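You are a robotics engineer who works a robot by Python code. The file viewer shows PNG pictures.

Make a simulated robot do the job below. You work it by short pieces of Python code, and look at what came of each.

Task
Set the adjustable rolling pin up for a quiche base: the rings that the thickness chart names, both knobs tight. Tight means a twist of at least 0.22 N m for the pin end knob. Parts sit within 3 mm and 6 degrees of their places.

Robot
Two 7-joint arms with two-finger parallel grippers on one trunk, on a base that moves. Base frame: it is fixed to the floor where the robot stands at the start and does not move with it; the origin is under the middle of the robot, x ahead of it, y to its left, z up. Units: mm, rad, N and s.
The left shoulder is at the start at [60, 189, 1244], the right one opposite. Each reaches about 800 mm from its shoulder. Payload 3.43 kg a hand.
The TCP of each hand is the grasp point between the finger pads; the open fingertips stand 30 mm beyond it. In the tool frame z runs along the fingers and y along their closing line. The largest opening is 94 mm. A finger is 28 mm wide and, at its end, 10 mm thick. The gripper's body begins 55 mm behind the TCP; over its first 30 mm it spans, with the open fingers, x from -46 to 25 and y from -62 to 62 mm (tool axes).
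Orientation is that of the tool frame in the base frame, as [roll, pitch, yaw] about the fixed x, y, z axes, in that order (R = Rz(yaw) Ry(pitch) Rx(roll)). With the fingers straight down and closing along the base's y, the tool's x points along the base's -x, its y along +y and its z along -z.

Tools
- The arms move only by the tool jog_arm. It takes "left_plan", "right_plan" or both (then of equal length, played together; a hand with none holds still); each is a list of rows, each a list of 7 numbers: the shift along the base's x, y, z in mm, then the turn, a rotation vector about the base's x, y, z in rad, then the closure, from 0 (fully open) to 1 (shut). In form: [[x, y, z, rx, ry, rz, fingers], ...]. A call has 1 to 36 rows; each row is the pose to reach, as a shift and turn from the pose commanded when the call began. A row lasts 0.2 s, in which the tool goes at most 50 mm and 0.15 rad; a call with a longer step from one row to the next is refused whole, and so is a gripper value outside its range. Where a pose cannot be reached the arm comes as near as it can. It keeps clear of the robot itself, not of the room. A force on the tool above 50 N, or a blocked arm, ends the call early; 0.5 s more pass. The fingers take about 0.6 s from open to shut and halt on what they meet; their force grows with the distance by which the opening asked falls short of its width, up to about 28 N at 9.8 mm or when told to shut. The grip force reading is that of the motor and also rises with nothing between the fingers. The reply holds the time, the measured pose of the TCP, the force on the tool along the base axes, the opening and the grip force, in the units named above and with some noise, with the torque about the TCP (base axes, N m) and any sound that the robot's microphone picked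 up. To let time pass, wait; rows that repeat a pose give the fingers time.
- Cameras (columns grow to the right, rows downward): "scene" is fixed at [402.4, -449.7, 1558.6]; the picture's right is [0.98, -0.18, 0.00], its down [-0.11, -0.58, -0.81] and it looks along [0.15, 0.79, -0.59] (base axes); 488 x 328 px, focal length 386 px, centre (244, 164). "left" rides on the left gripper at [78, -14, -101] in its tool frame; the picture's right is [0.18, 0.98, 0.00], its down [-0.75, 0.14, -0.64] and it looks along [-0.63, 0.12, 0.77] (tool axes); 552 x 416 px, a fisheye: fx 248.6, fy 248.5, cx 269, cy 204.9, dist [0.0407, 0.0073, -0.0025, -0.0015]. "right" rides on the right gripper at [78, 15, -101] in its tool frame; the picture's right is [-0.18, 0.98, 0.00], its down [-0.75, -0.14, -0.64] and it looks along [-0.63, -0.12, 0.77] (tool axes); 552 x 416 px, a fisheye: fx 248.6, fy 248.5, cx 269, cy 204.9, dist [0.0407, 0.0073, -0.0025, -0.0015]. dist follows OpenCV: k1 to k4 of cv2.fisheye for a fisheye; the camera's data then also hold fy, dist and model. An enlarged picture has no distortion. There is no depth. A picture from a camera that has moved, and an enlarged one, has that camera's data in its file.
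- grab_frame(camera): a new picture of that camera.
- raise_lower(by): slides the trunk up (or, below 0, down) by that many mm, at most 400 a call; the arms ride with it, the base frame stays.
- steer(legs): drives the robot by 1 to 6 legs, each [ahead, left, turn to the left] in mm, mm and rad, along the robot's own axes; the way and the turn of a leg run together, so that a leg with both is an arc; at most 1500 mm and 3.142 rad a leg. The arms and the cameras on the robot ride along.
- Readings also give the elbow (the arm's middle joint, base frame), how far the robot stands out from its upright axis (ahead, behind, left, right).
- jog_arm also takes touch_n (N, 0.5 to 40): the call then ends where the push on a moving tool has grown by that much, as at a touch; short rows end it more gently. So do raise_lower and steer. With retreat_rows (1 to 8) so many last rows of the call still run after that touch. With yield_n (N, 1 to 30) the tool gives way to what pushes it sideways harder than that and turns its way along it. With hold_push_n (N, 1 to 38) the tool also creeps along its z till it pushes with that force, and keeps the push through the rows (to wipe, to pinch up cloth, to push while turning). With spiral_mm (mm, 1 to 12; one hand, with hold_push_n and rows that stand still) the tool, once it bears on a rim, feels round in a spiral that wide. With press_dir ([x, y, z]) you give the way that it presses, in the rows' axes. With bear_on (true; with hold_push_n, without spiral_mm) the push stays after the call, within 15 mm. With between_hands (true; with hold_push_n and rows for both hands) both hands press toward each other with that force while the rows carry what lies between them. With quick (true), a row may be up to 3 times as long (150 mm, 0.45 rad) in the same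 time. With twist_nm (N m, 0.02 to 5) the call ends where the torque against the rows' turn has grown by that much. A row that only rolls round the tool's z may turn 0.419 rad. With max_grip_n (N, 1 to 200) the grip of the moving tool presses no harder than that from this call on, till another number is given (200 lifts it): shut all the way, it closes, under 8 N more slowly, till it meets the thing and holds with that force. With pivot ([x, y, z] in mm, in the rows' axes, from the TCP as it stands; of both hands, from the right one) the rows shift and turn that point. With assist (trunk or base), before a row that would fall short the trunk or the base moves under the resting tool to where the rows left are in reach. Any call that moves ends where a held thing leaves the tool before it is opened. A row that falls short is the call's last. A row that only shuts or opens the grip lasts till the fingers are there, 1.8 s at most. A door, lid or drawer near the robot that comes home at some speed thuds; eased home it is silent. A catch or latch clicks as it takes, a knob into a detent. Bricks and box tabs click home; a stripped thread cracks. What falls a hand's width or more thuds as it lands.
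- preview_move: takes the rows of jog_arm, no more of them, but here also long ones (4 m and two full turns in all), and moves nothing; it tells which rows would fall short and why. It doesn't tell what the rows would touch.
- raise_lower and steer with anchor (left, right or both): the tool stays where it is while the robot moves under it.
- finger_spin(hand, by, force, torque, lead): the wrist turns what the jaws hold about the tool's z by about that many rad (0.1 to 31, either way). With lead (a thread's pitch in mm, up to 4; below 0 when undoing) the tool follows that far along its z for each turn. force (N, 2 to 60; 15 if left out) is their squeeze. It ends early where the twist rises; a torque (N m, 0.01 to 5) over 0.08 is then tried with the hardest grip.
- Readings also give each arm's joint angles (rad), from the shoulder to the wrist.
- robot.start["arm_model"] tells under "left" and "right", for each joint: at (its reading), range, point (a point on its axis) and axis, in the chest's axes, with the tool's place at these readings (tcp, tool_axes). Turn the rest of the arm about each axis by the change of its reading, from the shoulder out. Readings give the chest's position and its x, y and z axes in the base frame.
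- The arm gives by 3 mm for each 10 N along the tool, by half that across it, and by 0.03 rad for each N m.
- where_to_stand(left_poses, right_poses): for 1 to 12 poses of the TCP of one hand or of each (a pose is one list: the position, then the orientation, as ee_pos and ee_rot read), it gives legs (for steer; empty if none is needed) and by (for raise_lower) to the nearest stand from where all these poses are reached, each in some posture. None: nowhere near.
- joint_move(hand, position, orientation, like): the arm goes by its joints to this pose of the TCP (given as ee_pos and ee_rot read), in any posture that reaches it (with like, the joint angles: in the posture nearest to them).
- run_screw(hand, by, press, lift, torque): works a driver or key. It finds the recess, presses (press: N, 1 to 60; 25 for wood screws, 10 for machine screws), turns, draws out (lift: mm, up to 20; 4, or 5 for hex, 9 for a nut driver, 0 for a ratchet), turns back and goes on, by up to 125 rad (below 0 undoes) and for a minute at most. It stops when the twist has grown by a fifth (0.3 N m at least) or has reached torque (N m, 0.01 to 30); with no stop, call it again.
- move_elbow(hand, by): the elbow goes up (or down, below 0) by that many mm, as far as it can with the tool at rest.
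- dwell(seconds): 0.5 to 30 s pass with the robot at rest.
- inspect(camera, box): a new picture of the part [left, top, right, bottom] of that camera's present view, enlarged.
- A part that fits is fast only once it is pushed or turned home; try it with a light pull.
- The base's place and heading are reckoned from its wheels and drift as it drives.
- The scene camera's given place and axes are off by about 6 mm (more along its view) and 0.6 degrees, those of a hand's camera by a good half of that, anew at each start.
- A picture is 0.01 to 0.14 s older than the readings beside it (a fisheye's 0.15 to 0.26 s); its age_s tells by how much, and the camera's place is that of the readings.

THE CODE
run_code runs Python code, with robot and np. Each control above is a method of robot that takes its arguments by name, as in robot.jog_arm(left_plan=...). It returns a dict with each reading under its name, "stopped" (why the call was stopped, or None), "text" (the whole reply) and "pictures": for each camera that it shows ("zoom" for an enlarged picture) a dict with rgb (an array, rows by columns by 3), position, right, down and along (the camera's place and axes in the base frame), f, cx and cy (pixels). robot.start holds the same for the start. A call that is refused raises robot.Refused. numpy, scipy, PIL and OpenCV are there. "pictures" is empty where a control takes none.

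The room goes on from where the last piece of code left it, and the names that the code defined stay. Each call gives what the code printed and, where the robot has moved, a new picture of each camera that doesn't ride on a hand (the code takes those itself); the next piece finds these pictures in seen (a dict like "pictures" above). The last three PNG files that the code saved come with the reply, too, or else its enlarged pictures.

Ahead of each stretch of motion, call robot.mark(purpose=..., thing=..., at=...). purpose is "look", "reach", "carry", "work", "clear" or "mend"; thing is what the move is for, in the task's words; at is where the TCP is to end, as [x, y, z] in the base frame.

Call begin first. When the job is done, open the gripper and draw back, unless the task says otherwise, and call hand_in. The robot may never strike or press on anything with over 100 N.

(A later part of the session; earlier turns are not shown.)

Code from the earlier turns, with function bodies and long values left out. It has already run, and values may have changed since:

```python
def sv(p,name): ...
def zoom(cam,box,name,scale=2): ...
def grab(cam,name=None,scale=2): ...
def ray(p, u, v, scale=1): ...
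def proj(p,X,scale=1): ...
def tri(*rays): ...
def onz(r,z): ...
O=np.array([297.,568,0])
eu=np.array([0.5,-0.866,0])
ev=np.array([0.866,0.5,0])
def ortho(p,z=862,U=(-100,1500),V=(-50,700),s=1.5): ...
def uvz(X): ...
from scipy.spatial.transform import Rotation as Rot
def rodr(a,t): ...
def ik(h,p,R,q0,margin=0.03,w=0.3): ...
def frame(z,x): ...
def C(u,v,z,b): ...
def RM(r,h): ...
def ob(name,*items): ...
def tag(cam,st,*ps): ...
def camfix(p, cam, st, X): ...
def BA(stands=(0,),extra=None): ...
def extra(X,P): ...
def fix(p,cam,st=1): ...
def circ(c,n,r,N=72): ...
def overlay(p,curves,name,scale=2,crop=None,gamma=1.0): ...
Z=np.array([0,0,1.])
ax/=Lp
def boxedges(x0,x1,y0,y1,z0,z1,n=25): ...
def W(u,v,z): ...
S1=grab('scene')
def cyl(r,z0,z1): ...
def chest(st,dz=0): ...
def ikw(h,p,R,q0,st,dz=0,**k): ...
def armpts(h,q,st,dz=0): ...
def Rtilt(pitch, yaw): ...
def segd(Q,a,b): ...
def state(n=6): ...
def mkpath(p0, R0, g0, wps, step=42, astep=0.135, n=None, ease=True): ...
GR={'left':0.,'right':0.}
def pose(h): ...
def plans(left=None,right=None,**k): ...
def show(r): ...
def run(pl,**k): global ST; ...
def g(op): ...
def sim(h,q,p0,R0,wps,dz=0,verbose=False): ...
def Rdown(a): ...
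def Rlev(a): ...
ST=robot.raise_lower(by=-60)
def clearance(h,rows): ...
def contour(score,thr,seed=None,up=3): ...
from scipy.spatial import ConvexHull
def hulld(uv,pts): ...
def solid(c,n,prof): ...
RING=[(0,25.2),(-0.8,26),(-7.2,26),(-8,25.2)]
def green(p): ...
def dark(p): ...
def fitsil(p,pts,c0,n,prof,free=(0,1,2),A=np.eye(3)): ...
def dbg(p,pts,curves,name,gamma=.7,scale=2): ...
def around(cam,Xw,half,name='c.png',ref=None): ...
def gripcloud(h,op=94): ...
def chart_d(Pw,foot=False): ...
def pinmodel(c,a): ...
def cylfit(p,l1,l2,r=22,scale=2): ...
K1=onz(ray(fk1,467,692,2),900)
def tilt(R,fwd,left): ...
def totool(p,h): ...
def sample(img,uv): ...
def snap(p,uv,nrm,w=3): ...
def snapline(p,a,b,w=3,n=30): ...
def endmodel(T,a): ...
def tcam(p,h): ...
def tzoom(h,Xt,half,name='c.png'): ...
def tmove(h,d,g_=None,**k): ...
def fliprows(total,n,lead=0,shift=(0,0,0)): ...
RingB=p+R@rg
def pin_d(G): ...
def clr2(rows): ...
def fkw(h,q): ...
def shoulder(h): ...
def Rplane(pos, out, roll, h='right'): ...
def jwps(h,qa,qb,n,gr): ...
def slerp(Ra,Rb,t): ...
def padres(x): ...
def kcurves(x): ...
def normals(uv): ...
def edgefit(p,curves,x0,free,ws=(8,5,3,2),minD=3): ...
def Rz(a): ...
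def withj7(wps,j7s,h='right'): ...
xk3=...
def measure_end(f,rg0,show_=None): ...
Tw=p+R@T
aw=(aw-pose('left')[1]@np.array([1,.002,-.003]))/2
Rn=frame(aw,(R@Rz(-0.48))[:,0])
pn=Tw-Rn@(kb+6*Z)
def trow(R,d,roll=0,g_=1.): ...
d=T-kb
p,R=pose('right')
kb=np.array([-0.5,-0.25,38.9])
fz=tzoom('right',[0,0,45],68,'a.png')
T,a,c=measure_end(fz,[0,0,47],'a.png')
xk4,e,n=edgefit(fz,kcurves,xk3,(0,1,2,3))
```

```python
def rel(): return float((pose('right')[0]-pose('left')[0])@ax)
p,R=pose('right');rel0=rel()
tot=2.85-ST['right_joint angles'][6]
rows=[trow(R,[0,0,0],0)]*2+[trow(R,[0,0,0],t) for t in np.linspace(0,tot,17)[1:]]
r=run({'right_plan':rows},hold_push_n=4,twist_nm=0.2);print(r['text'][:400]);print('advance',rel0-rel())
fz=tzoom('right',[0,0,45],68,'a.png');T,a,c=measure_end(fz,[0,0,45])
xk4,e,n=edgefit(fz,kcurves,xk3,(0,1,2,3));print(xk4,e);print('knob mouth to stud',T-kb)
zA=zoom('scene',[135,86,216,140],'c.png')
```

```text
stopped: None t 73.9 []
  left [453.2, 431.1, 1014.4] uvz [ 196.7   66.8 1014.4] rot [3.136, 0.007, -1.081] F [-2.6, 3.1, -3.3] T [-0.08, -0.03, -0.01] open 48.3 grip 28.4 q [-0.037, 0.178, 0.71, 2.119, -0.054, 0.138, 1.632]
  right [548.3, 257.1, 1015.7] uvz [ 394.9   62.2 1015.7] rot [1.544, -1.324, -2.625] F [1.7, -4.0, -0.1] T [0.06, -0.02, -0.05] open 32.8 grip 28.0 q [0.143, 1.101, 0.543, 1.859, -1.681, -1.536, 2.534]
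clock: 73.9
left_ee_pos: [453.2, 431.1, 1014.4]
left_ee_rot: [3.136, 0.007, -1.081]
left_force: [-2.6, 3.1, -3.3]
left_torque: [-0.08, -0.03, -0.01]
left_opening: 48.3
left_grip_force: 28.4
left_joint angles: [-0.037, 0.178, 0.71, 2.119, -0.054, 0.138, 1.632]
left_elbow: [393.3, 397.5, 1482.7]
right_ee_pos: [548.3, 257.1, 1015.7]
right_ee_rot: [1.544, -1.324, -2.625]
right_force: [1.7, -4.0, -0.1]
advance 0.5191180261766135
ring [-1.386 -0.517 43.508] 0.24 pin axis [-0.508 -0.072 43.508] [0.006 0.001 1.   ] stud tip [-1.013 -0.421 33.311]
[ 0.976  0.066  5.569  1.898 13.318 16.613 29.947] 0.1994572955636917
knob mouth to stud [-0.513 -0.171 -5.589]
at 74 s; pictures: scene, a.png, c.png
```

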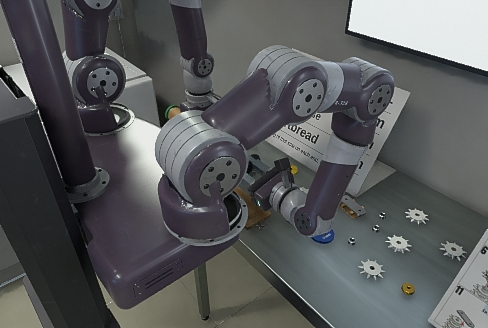

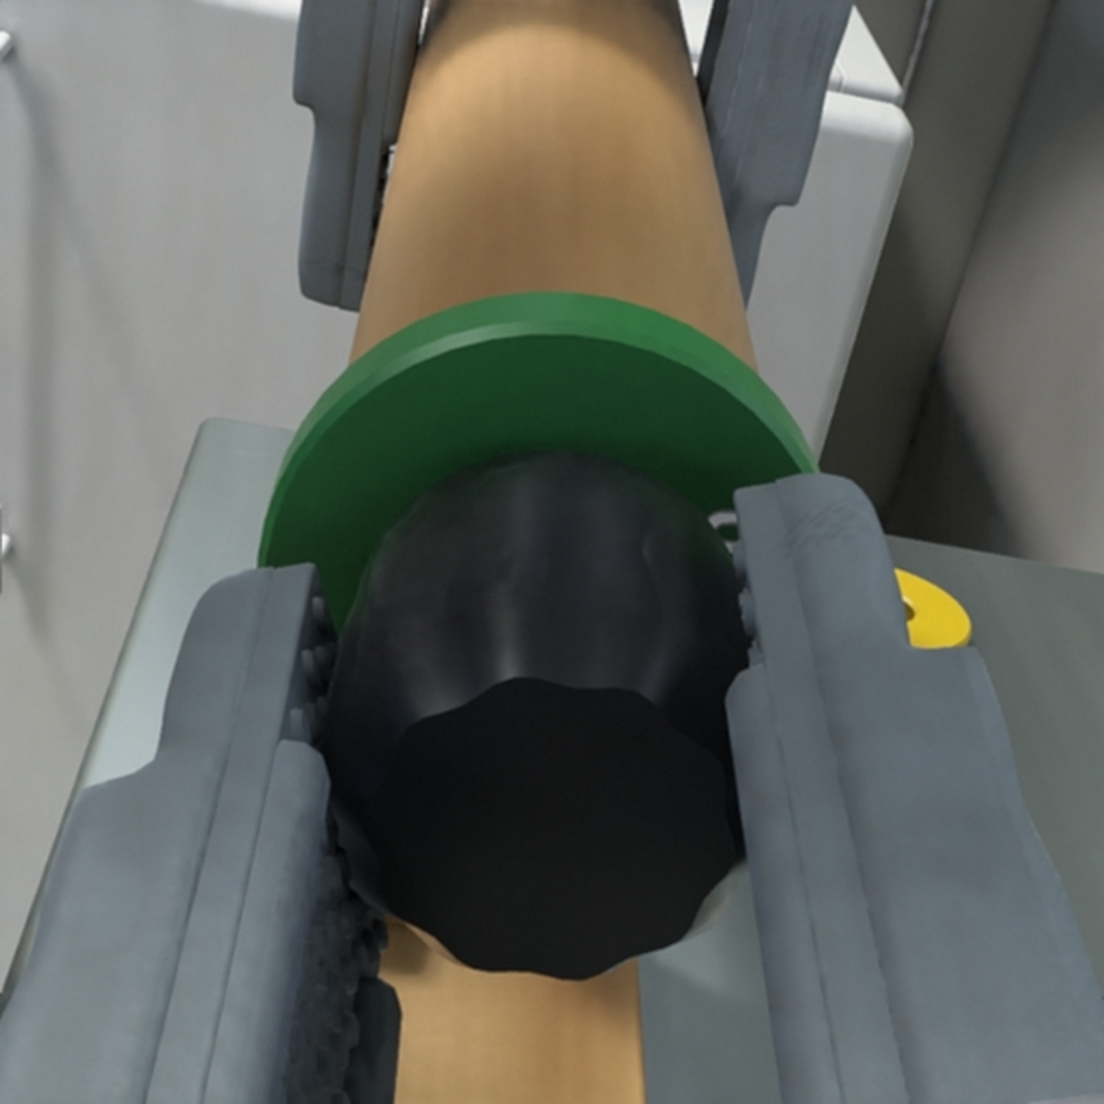

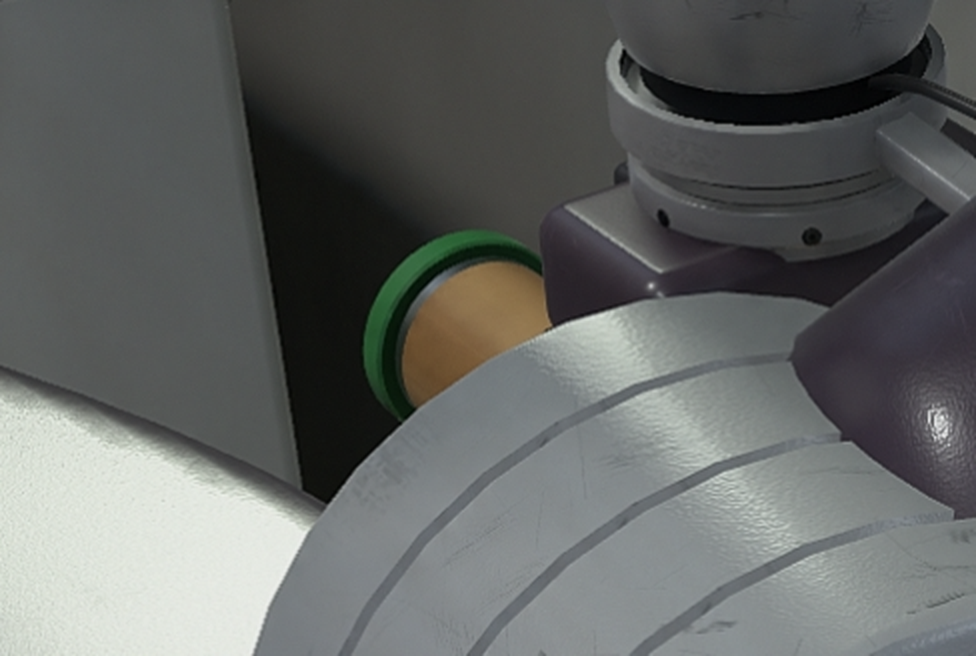

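```python
p,R=pose('right');rel0=rel()
r=run({'right_plan':[trow(R,[0,0,z]) for z in (-1.8,-3.5)]});print('gap change',rel()-rel0,'pull',np.array(r['right_force'])@R[:,2],np.array(r['left_force'])@R[:,2])
fz=tzoom('right',[0,0,45],68,'a.png');T,a,c=measure_end(fz,[0,0,45])
```

```text
stopped: None t 74.6 []
  left [454.7, 430.2, 1013.5] uvz [ 198.2   67.7 1013.5] rot [3.137, 0.008, -1.083] F [0.5, -3.9, -3.3] T [-0.08, -0.06, -0.13] open 48.3 grip 27.6 q [-0.042, 0.176, 0.712, 2.121, -0.054, 0.136, 1.635]
  right [548.5, 253.2, 1014.7] uvz [ 398.4   60.4 1014.7] rot [1.545, -1.324, -2.627] F [-0.5, 3.4, -0.5] T [0.02, 0.03, -0.15] open 32.8 grip 27.7 q [0.15, 1.1, 0.546, 1.861, -1.686, -1.534, 2.529]
gap change 2.022043879341595 pull 3.2311975006668607 -3.6970843422656454
ring [-1.437 -0.48  43.581] 0.26 pin axis [-0.043 -0.038 43.581] [-0.     0.001  1.   ] stud tip [-0.997 -0.379 33.384]
at 75 s; pictures: scene, a.png
```

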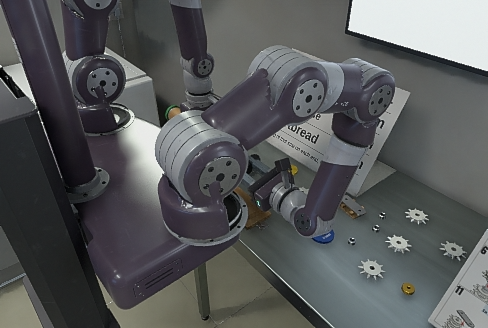

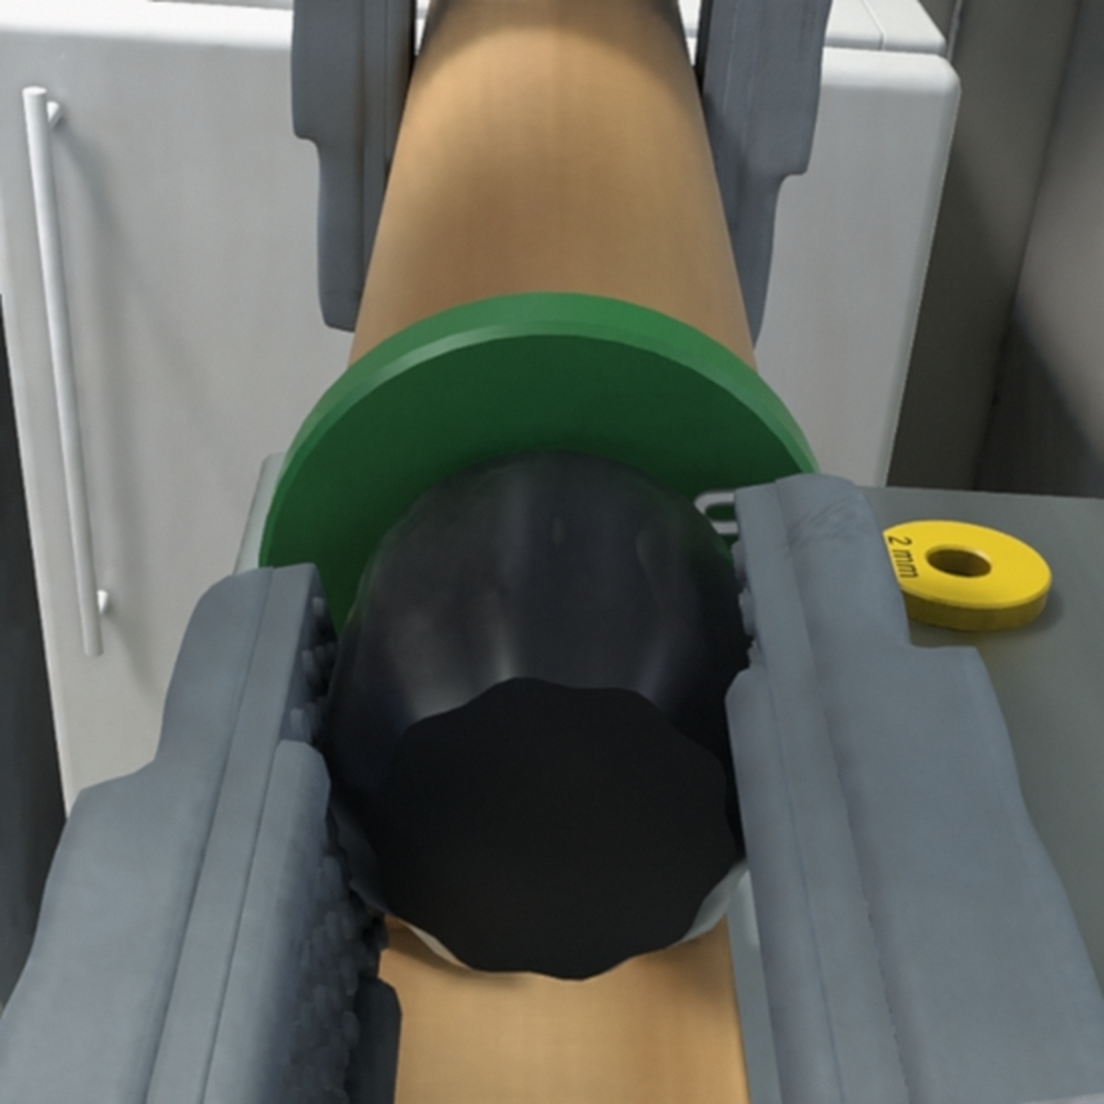

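```python
p,R=pose('right')
run({'right_plan':[trow(R,[0,0,1.7])]})
r=robot.finger_spin(hand='right',by=9.5,force=12,torque=0.35,lead=1.25);ST=r;print(r['text'])
fz=tzoom('right',[0,0,45],68,'a.png');T,a,c=measure_end(fz,[0,0,43])
zA=zoom('scene',[135,86,216,140],'c.png')
```

```text
stopped: None t 75.1 []
  left [455.2, 431.5, 1013.4] uvz [ 197.3   68.8 1013.4] rot [3.138, 0.01, -1.083] F [-0.4, -2.8, -4.1] T [-0.03, -0.03, -0.16] open 48.3 grip 27.7 q [-0.04, 0.176, 0.714, 2.119, -0.063, 0.136, 1.641]
  right [547.1, 254.4, 1014.8] uvz [ 396.6   59.8 1014.8] rot [1.542, -1.322, -2.624] F [-0.1, 1.4, -0.3] T [0.03, 0.09, -0.15] open 32.8 grip 28.3 q [0.147, 1.101, 0.546, 1.859, -1.682, -1.536, 2.529]
clock: 98.0
left_ee_pos: [455.1, 431.9, 1013.4]
left_ee_rot: [3.137, 0.012, -1.078]
left_force: [0.0, 0.3, -4.2]
left_mean force: [0.26, -0.62, -4.17]
left_torque: [0.06, 0.04, 0.04]
left_opening: 48.3
left_grip_force: 28.0
left_joint angles: [-0.04, 0.175, 0.716, 2.115, -0.08, 0.14, 1.665]
left_elbow: [390.2, 394.6, 1480.8]
right_ee_pos: [547.4, 255.8, 1015.3]
right_ee_rot: [1.514, -1.398, -2.597]
right_force: [0.0, -0.1, 0.3]
right_mean force: [-0.37, -0.01, -0.1]
right_torque: [0.02, 0.03, -0.03]
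right_opening: 51.1
right_grip_force: 0.0
right_joint angles: [0.143, 1.119, 0.517, 1.876, -1.679, -1.539, 2.601]
right_elbow: [705.6, 99.5, 1277.6]
trunk travel left (down, up): [-826.0, 164.0]
robot x, y, heading: [283.0, 124.1, 0.52]
stands out: [424.0, 254.0, 267.0, 283.0]
chest position: [280.9, 124.7, 1253.5]
chest axes: [[0.8682, 0.4961, -0.0016], [-0.4961, 0.8682, -0.0001], [0.0014, 0.0009, 1.0]]
fingers rolled: 9.495
strokes: 4
ring [-2.3   -0.53  43.016] 0.29 pin axis [-0.784 -0.282 43.016] [ 0.001 -0.004  1.   ] stud tip [-1.868 -0.412 32.821]
at 98 s; pictures: scene, a.png, c.png
```

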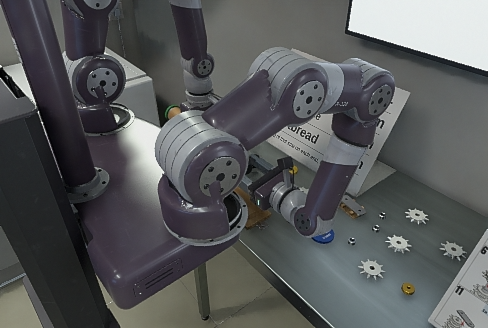

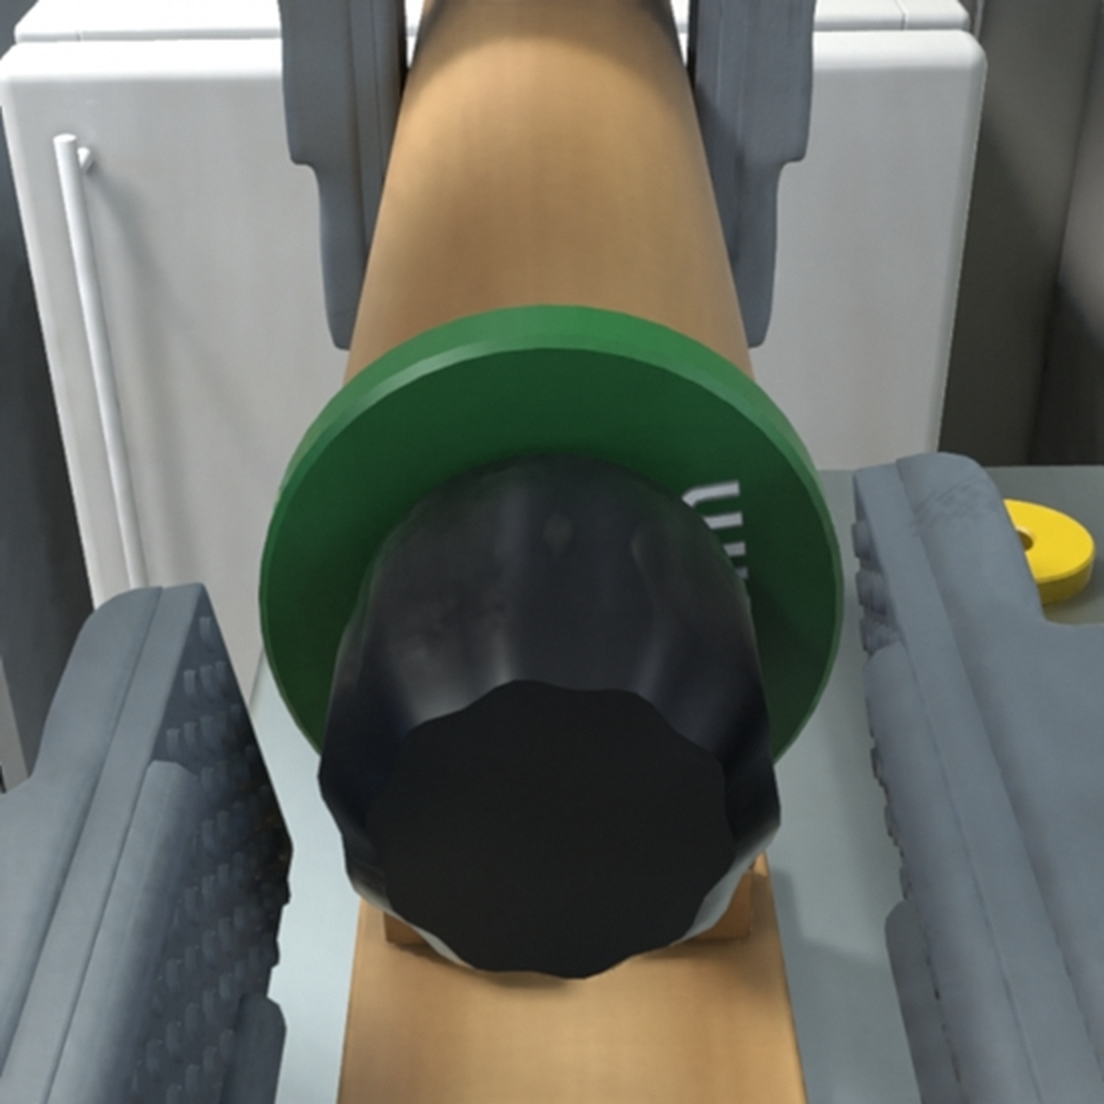

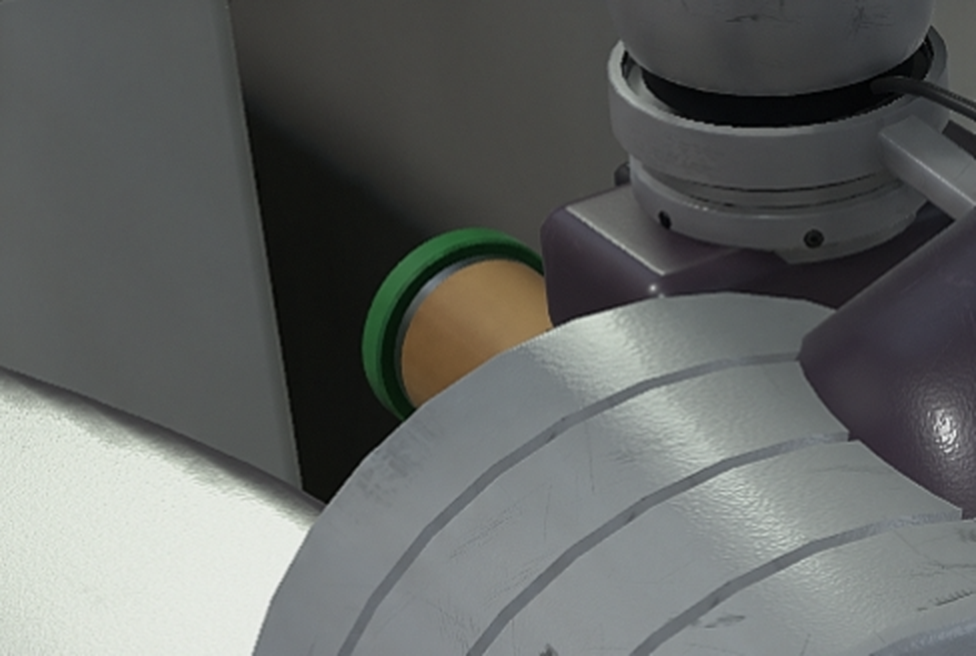

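```python
def kfit(f):
    best=None
    for ph in np.radians(np.arange(90,126,6)):
        x=xk3.copy();x[3]=ph;x,e,n=edgefit(f,kcurves,x,(0,1,3),ws=(10,6));x,e,n=edgefit(f,kcurves,x,(0,1,2,3),ws=(4,3,2))
        if best is None or e<best[1]: best=(x,e,n)
    return best
print(kfit(fz))
def tail(r): 
    show(r);print([l for l in r['text'].split('\n') if not l.startswith(('left_','right_','chest','trunk','stands','robot x','clock'))])
r=robot.finger_spin(hand='right',by=25,force=12,torque=0.35,lead=1.25);ST=r;tail(r)
fz=tzoom('right',[0,0,45],68,'a.png');T,a,c=measure_end(fz,[0,0,40]);print(kfit(fz))
zA=zoom('scene',[135,86,216,140],'c.png')
```

```text
(array([ 0.078, -0.004,  6.76 ,  1.885, 13.318, 16.613, 29.947]), 0.1617982256247903, 109)
stopped: the twist at the wrist rose to the torque asked for t 137.9 []
  left [454.3, 430.9, 1014.8] uvz [ 197.4   67.7 1014.8] rot [3.137, 0.012, -1.078] F [0.0, 0.2, -5.0] T [0.07, 0.04, 0.0] open 48.3 grip 27.9 q [-0.04, 0.176, 0.716, 2.114, -0.08, 0.14, 1.663]
  right [546.5, 256.5, 1013.1] uvz [ 394.5   60.3 1013.1] rot [-1.56, 0.253, 0.483] F [0.1, 0.5, -0.1] T [-0.02, 0.01, 0.02] open 50.8 grip 0.0 q [0.138, 0.75, 1.166, 1.41, -1.669, -1.566, -1.501]
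['fingers rolled: 10.332', 'strokes: 7', 'stopped: the twist at the wrist rose to the torque asked for']
ring [-3.086 -0.512 44.442] 0.59 pin axis [-1.336 -0.145 44.442] [-0.012 -0.008  1.   ] stud tip [-3.075 -0.869 34.247]
(array([ 0.131,  0.35 ,  7.366,  1.897, 13.318, 16.613, 29.947]), 0.35325088879106487, 123)
at 138 s; pictures: scene, a.png, c.png
```

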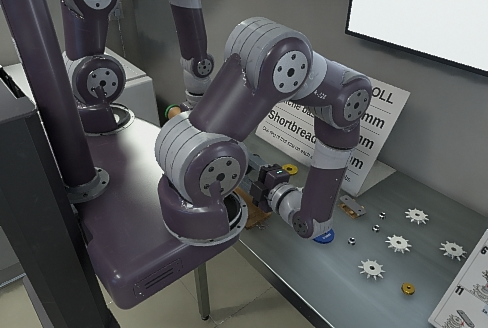

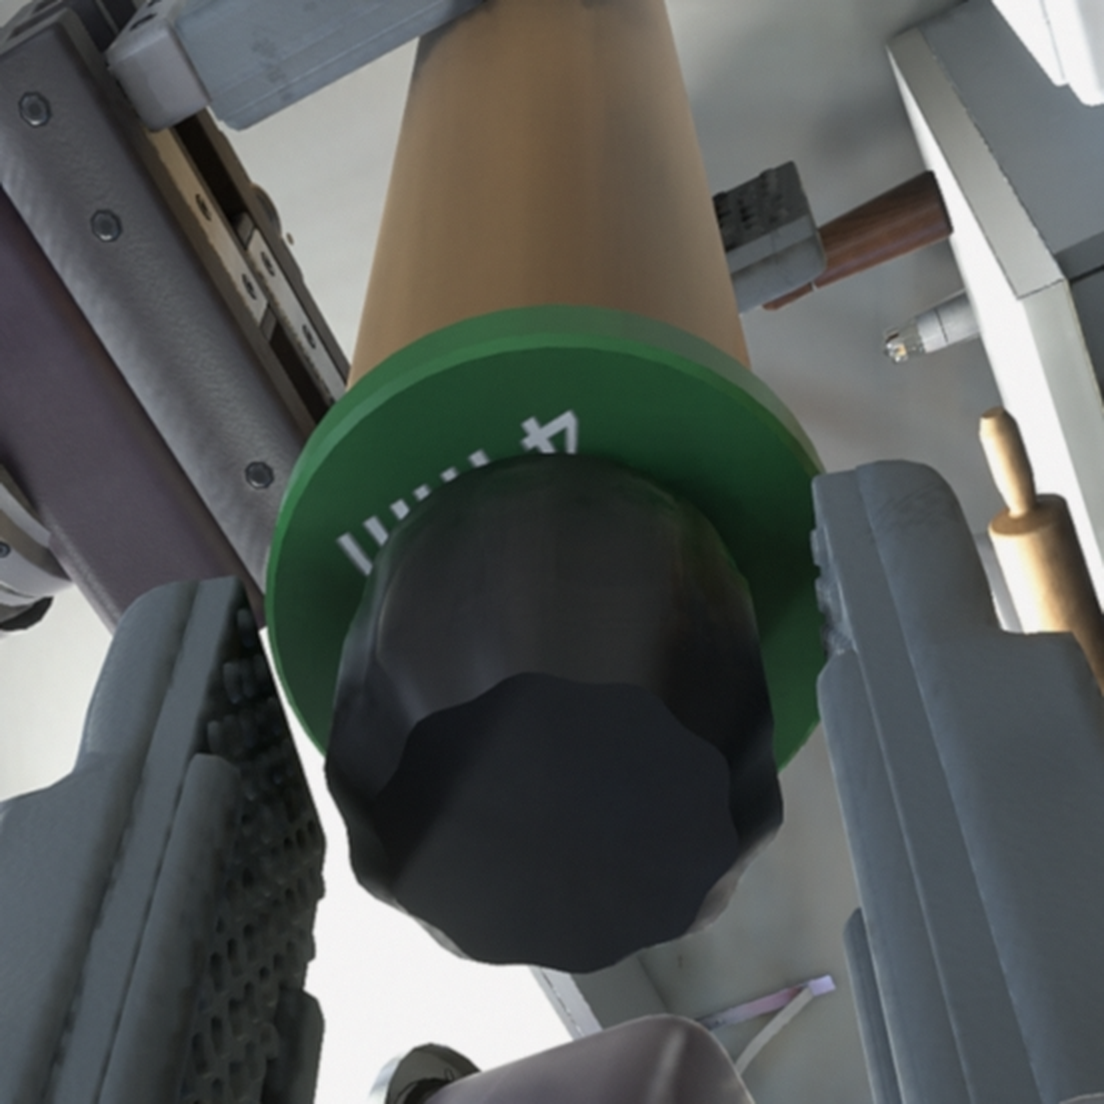

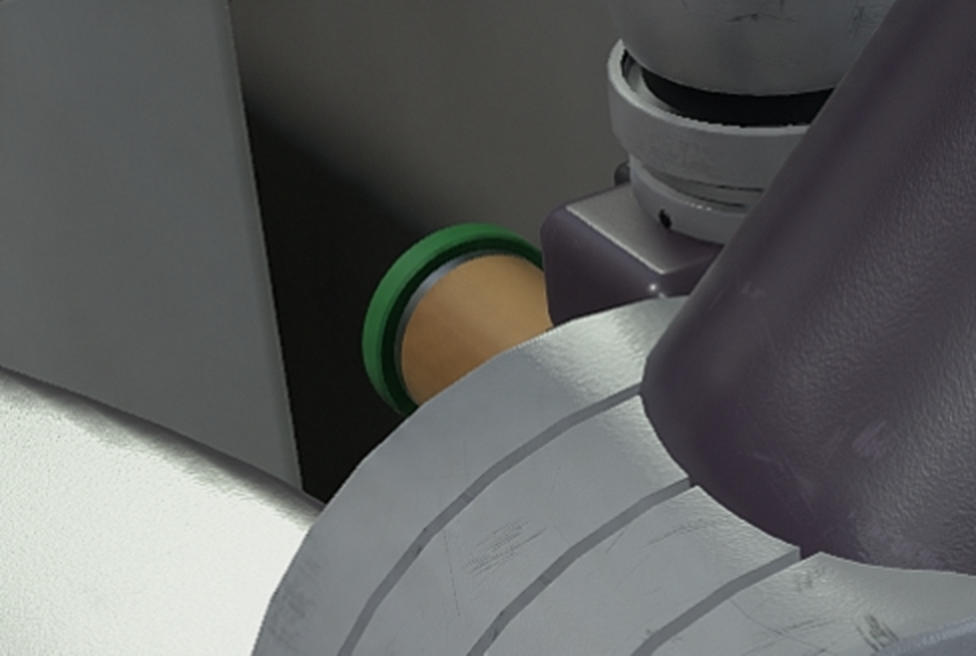

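```python
def rcurves(x):
    def arc(r,z,a,b,n): 
        t=np.linspace(a,b,n);return np.stack([x[0]+r*np.cos(t),x[1]+r*np.sin(t),0*t+x[2]+z],1)
    return arc(25.2,0,-.8,1.1,30),arc(26,7.2,-.8,1.1,30),arc(26,.8,-2.0,-1.25,20),arc(26,.8,x[3],2.4,12)
for k in range(2):
    fz=tzoom('right',[0,0,30],56,'c.png')
    xr,e,n=edgefit(fz,rcurves,[-2,-.3,42.5,2.2],(0,1,2));xk5,e2,n2=kfit(fz);print(xr,e,xk5[:4],e2,'ring face - knob top',xr[2]-xk5[2])
overlay(fz,list(rcurves(xr))+list(kcurves(xk5)),'a.png',gamma=.6)
fl=tzoom('left',[30,0,0],105,'b.png')
def pinhand(fl):
    l1=snapline(fl,(385,5),(325,600),8);l2=snapline(fl,(1022,5),(757,690),8);c,a=cylfit(fl,l1,l2,scale=1);a*=np.sign(a[0]);print('pin in left hand',a,c-a*c[0]/a[0]);return c-a*c[0]/a[0],a
cH,aH=pinhand(fl)
```

```text
[-1.318  0.4   40.221  2.2  ] 0.22014328012416895 [0.215 0.36  7.268 1.897] 0.324617556611206 ring face - knob top 32.95321255419345
[-1.321  0.412 40.23   2.2  ] 0.19980351998366605 [0.209 0.363 7.282 1.269] 0.3203996985129393 ring face - knob top 32.947734309866966
pin in left hand [1.    0.003 0.008] [0.    0.814 0.43 ]
at 138 s; pictures: c.png, a.png, b.png
```

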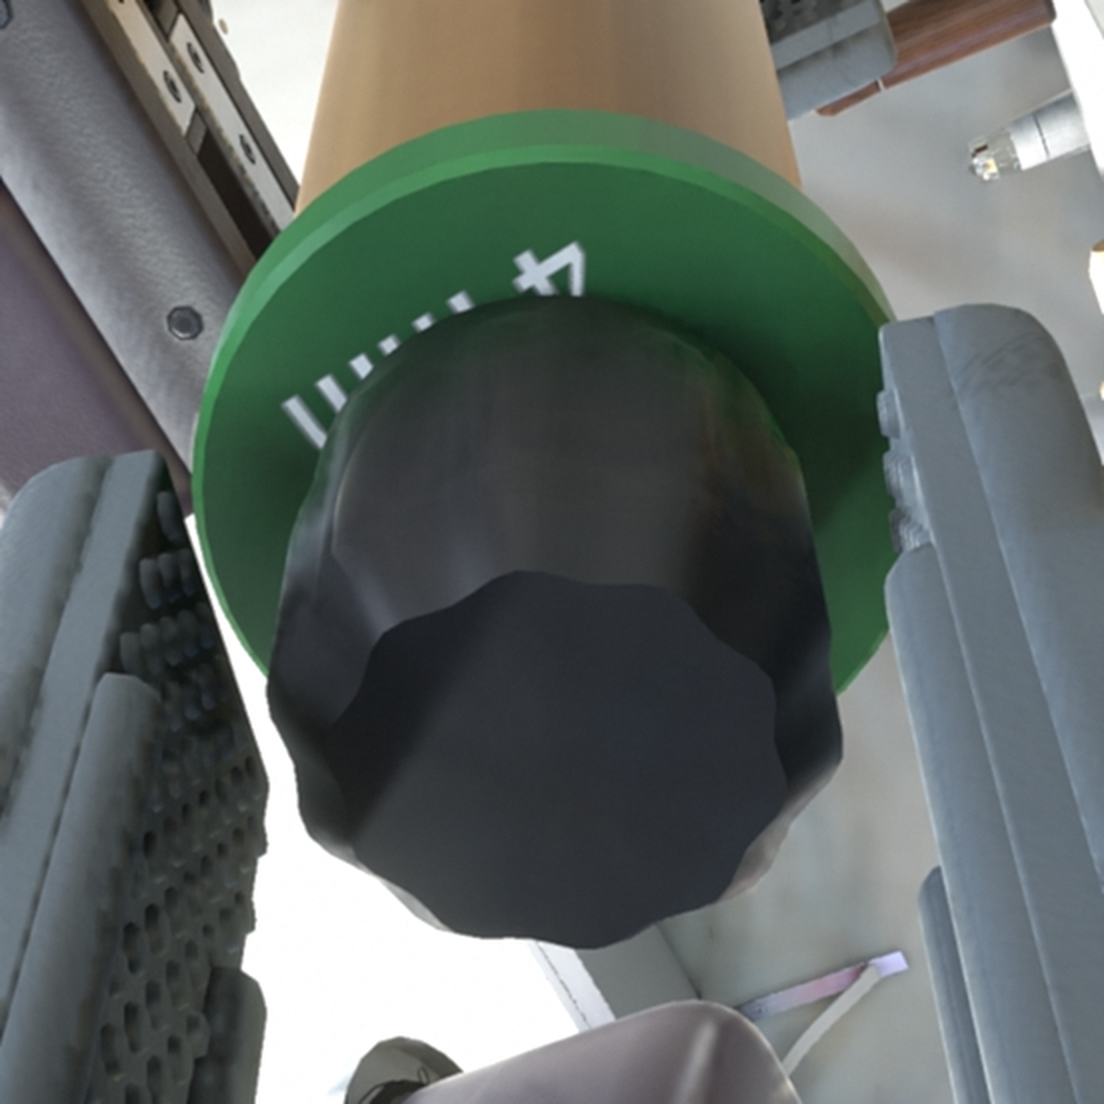

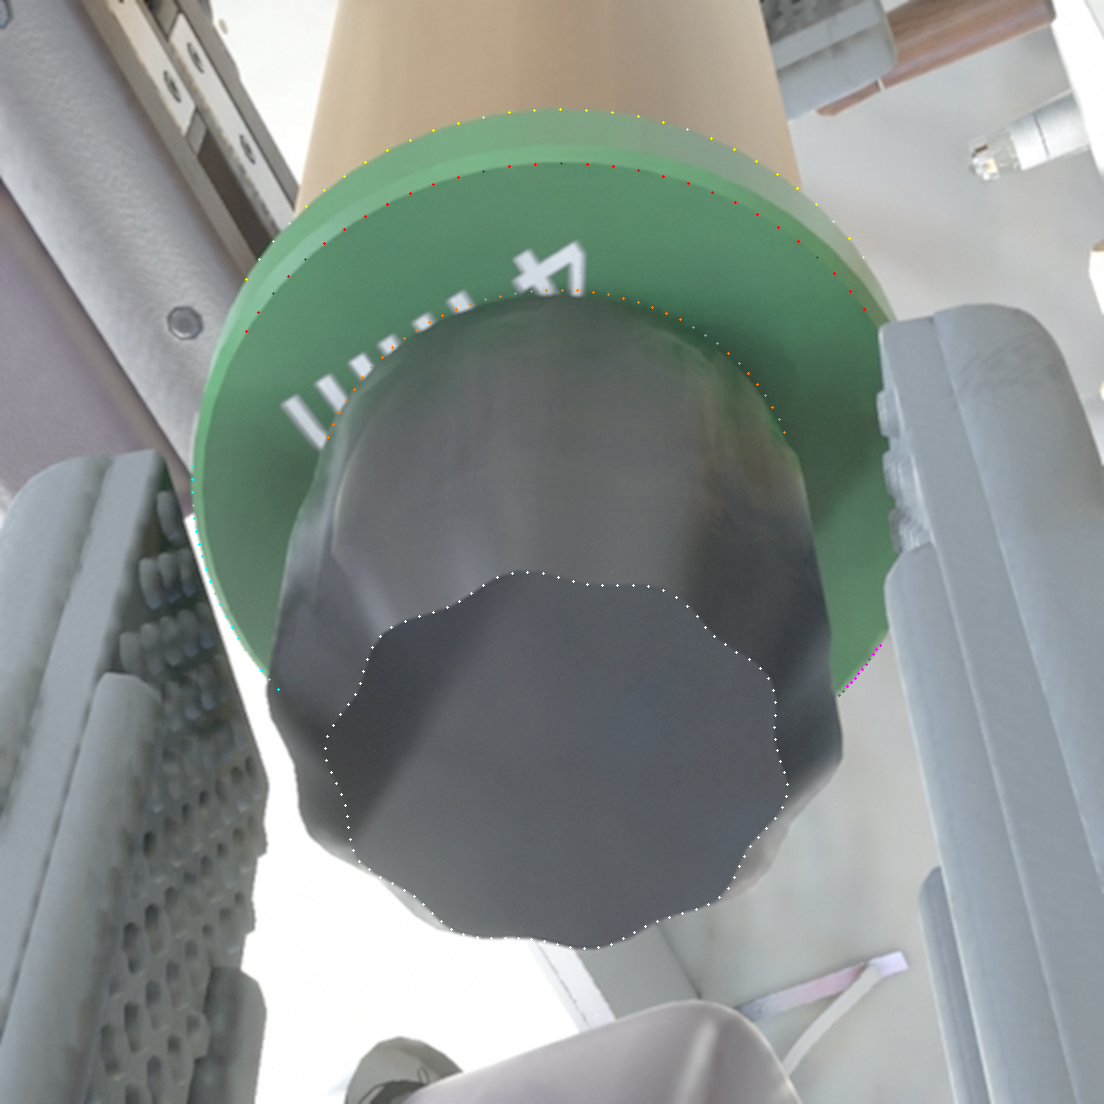

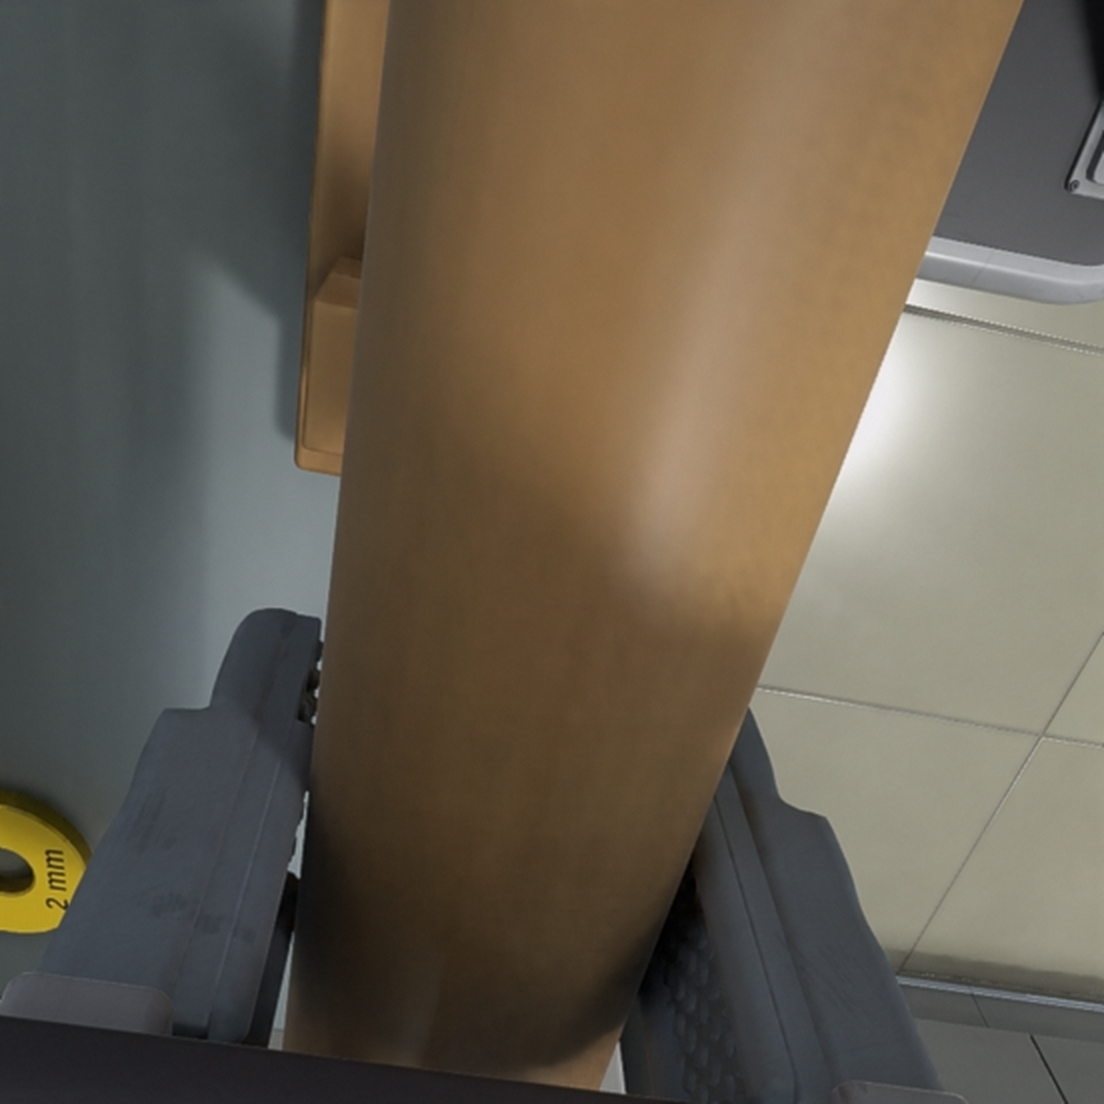

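```python
fS=fix(S1,'scene',-1)
for px in [(230,563),(470,435)]:
    o,d=ray(fS,*px,2);t=(640-(o-O)@eu)/(d@eu);print('chest low edge now',uvz(o+t*d)-[0,0,60])
GR['right']=g(51)
p,R=pose('right');q0=np.array(ST['right_joint angles'])
robot.mark(purpose='clear',thing='first pin end knob',at=(p+ax*50).round(1).tolist())
run(tmove('right',[[0,0,-48]],step=30,ease=False))
fB=tzoom('right',[0,0,75],45,'b.png')
p,R=pose('right');pk=np.r_[(K1-2.5*eu-0.7*ev)[:2],905.5]
robot.mark(purpose='reach',thing='second pin end knob (right hand); the left turns the pin end for end',at=pk.round(1).tolist())
pm=W(470,215,980)
wr=withj7([(W(485,140,1002),slerp(Rlev(-90),Rplane(pm,45,50),.62),g(54)),(pm,Rplane(pm,22,0),g(54))],[-1.3,-1.2])
q=sim('right',np.array(ST['right_joint angles']),p,R,wr)
pl={'left_plan':fliprows(-(np.pi-1e-3),27),'right_plan':mkpath(p,R,GR['right'],wr,n=27)}
pl_,Rl=pose('left');out=[]
for a_,b_ in zip(pl['left_plan'],pl['right_plan']):
    G=gripcloud('right',54)@(Rot.from_rotvec(b_[3:6]).as_matrix()@R).T+p+b_[:3];x=Rot.from_rotvec(a_[3:6]).apply(Rl[:,0])
    out.append((int(segd(G,pl_-x*160,pl_+x*175).min()-27),int(G[:,2].min())))
print(out);tx=robot.preview_move(**pl)['text'];print(tx)
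```

```text
chest low edge now [ 640.    -348.    1145.063]
chest low edge now [ 640.    -176.582 1133.767]
stopped: None t 138.9 []
  left [454.3, 431.1, 1014.7] uvz [ 197.2   67.8 1014.7] rot [3.137, 0.012, -1.078] F [0.0, 0.0, -4.4] T [0.04, 0.05, -0.01] open 48.3 grip 28.1 q [-0.04, 0.176, 0.716, 2.114, -0.08, 0.14, 1.662]
  right [570.4, 213.9, 1014.2] uvz [ 443.4   59.7 1014.2] rot [-1.559, 0.252, 0.484] F [0.7, 0.0, 0.9] T [0.0, 0.0, 0.01] open 50.8 grip 0.1 q [0.346, 0.759, 1.143, 1.389, -1.876, -1.538, -1.464]
right end q [ 0.17  0.19  1.13  1.73 -1.33 -0.74  0.08] worst 0.0 jump 0.05
right end q [-0.24  0.2   1.17  1.39 -0.91  0.    0.06] worst 0.1 jump 0.07
right end q [-0.24  0.2   1.17  1.39 -0.87  0.   -1.24] worst 0.1 jump 0.08
[(22, 954), (25, 957), (39, 960), (62, 963), (89, 966), (117, 966), (146, 964), (169, 963), (187, 961), (199, 960), (207, 959), (210, 957), (207, 956), (200, 955), (186, 954), (168, 954), (148, 953), (128, 952), (111, 951), (97, 950), (90, 948), (90, 946), (80, 944), (78, 942), (85, 940), (92, 938), (96, 937)]
every row is in reach
at 139 s; pictures: scene, b.png
```

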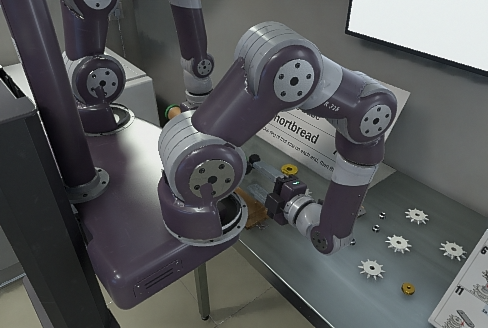

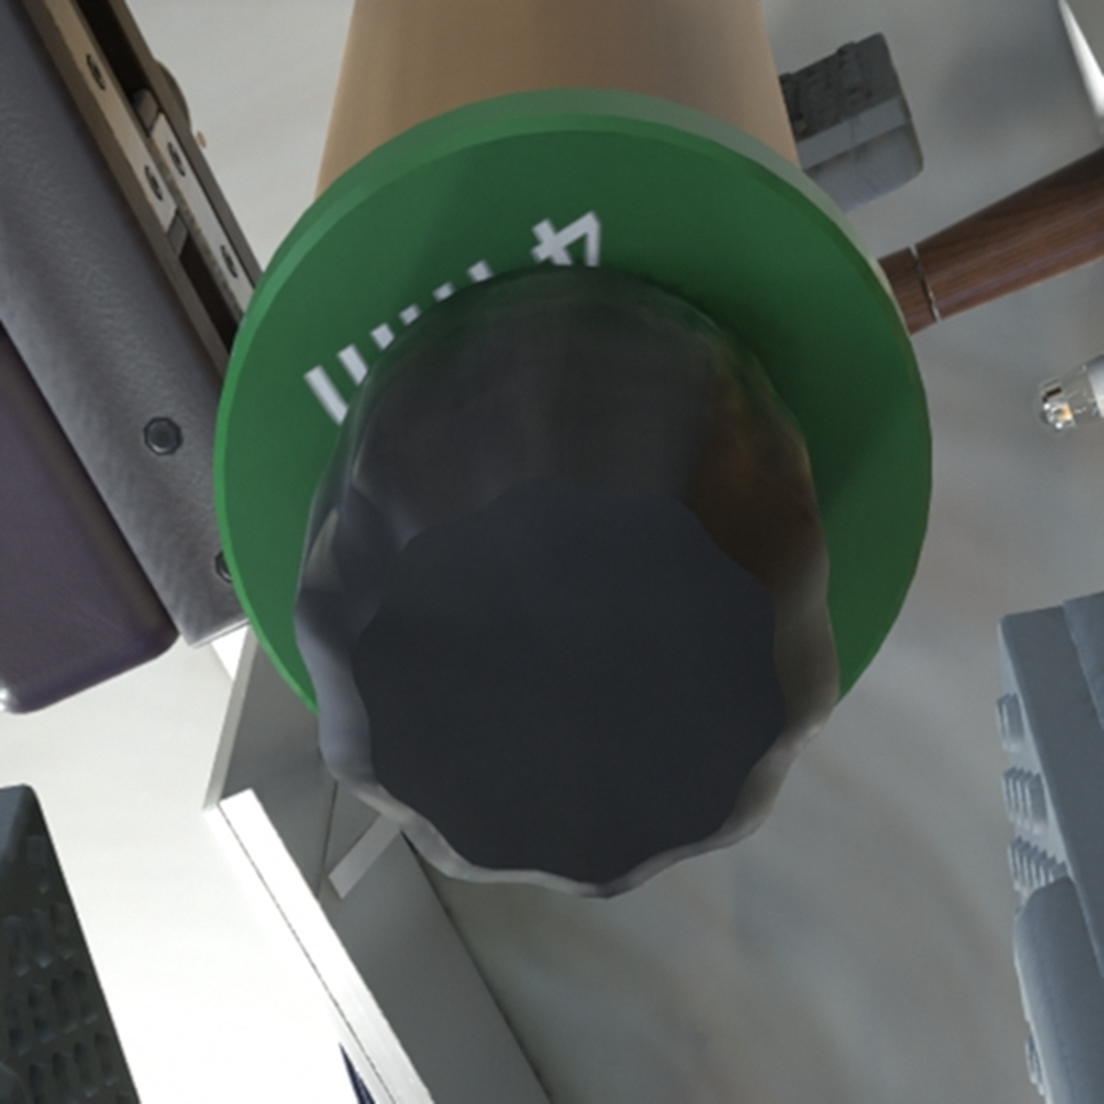

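```python
pm=W(462,228,982)
def leg2(pm):
    return [(W(395,224,965),Rplane(W(395,224,965),20,92),g(54)),(W(320,221,952),Rplane(W(320,221,952),7,90),g(54)),(pk+38*Z,Rdown(90),g(54))]
wr=withj7([(W(485,145,1002),slerp(Rlev(-90),Rplane(pm,55,50),.62),g(54)),(pm,Rplane(pm,38,0),g(54))],[-1.3,-1.3])
q=sim('right',np.array(ST['right_joint angles']),p,R,wr);q=sim('right',q,pm,wr[-1][1],leg2(pm))
pl={'left_plan':fliprows(-(np.pi-1e-3),27),'right_plan':mkpath(p,R,GR['right'],wr,n=27)}
out=[]
for a_,b_ in zip(pl['left_plan'],pl['right_plan']):
    G=gripcloud('right',54)@(Rot.from_rotvec(b_[3:6]).as_matrix()@R).T+p+b_[:3];x=Rot.from_rotvec(a_[3:6]).apply(Rl[:,0])
    out.append((int(segd(G,pl_-x*160,pl_+x*175).min()-27),int(G[:,2].min())))
print(out);tx=robot.preview_move(**pl)['text'];print(tx)
A=armpts('right',q,ST);B=armpts('left',ST['left_joint angles'],ST)
fa=np.concatenate([A[i]+np.linspace(0,1,12)[:,None]*(A[j]-A[i]) for i,j in((2,3),(3,5))]);print('arm-arm centre distance',segd(fa,B[3],B[5]).min(),segd(fa,B[5],pl_).min())
if abs(q[4])<.4 and min(o[0] for o in out)>15 and 'short' not in tx:
    run(pl)
    pl=plans(right=leg2(pm));c=clr2(pl['right_plan']);tx=robot.preview_move(**pl)['text'];print(tx)
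    q=sim('right',np.array(ST['right_joint angles']),*pose('right'),leg2(pm))
    zA=zoom('scene',[135,86,216,140],'c.png')
    if abs(q[4])<.4 and c[:,:3].min()>15 and 'short' not in tx:
        run(pl)
        fkn=tzoom('right',[0,0,55],50,'a.png');grab('right','b.png')
```

```text
right end q [ 0.19  0.2   1.18  1.73 -1.18 -0.84 -0.03] worst 0.1 jump 0.05
right end q [-0.25  0.16  1.28  1.43 -0.   -0.4  -0.57] worst 0.3 jump 0.16
right end q [-0.25  0.27  1.12  1.56 -0.   -0.46 -1.3 ] worst 0.1 jump 0.1
right end q [-0.69  1.02  0.46  0.87 -0.    0.79 -0.85] worst 0.8 jump 0.14
[(22, 954), (26, 956), (42, 959), (68, 961), (96, 964), (126, 964), (156, 962), (182, 961), (201, 959), (214, 958), (220, 956), (221, 955), (216, 954), (206, 953), (190, 952), (170, 951), (151, 949), (134, 948), (120, 946), (113, 945), (108, 943), (90, 942), (74, 940), (68, 938), (72, 936), (78, 934), (82, 934)]
every row is in reach
arm-arm centre distance 127.02972704658863 127.02972704658863
stopped: None t 145.1 []
  left [456.1, 432.3, 1013.0] uvz [ 197.1   69.9 1013. ] rot [3.138, 0.008, 2.064] F [-0.9, 0.8, -4.4] T [-0.05, -0.02, -0.02] open 48.3 grip 27.9 q [-0.026, 0.26, 0.581, 2.204, 0.072, 0.093, -1.641]
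  right [723.5, 283.5, 980.7] uvz [459.6 227.1 980.7] rot [-2.499, 0.168, -1.011] F [-0.3, 0.3, -0.7] T [0.0, 0.0, -0.01] open 53.9 grip 0.1 q [-0.262, 0.258, 1.126, 1.557, 0.003, -0.463, -1.297]
pin,lefthand,chart,low [[76, 170, 101, 930], [65, 150, 97, 926], [58, 128, 94, 923], [59, 104, 92, 920], [64, 80, 90, 917], [66, 58, 89, 915], [66, 40, 89, 913], [66, 40, 89, 913]]
every row is in reach
right end q [-0.7   1.02  0.46  0.87 -0.    0.79 -0.85] worst 0.7 jump 0.13
stopped: None t 148.9 []
  left [453.9, 431.9, 1014.5] uvz [ 196.3   67.8 1014.5] rot [3.138, 0.008, 2.066] F [1.3, 0.6, -4.5] T [-0.03, -0.03, 0.0] open 48.3 grip 28.4 q [-0.026, 0.227, 0.656, 2.157, 0.068, 0.098, -1.637]
  right [605.4, 468.3, 942.6] uvz [240.5 217.2 942.6] rot [-3.141, -0.005, -1.077] F [-0.6, 0.4, 0.5] T [-0.03, 0.04, 0.01] open 53.9 grip 0.0 q [-0.696, 1.1, 0.262, 1.049, -0.007, 0.731, -0.843]
at 149 s; pictures: scene, c.png, a.png, b.png
```

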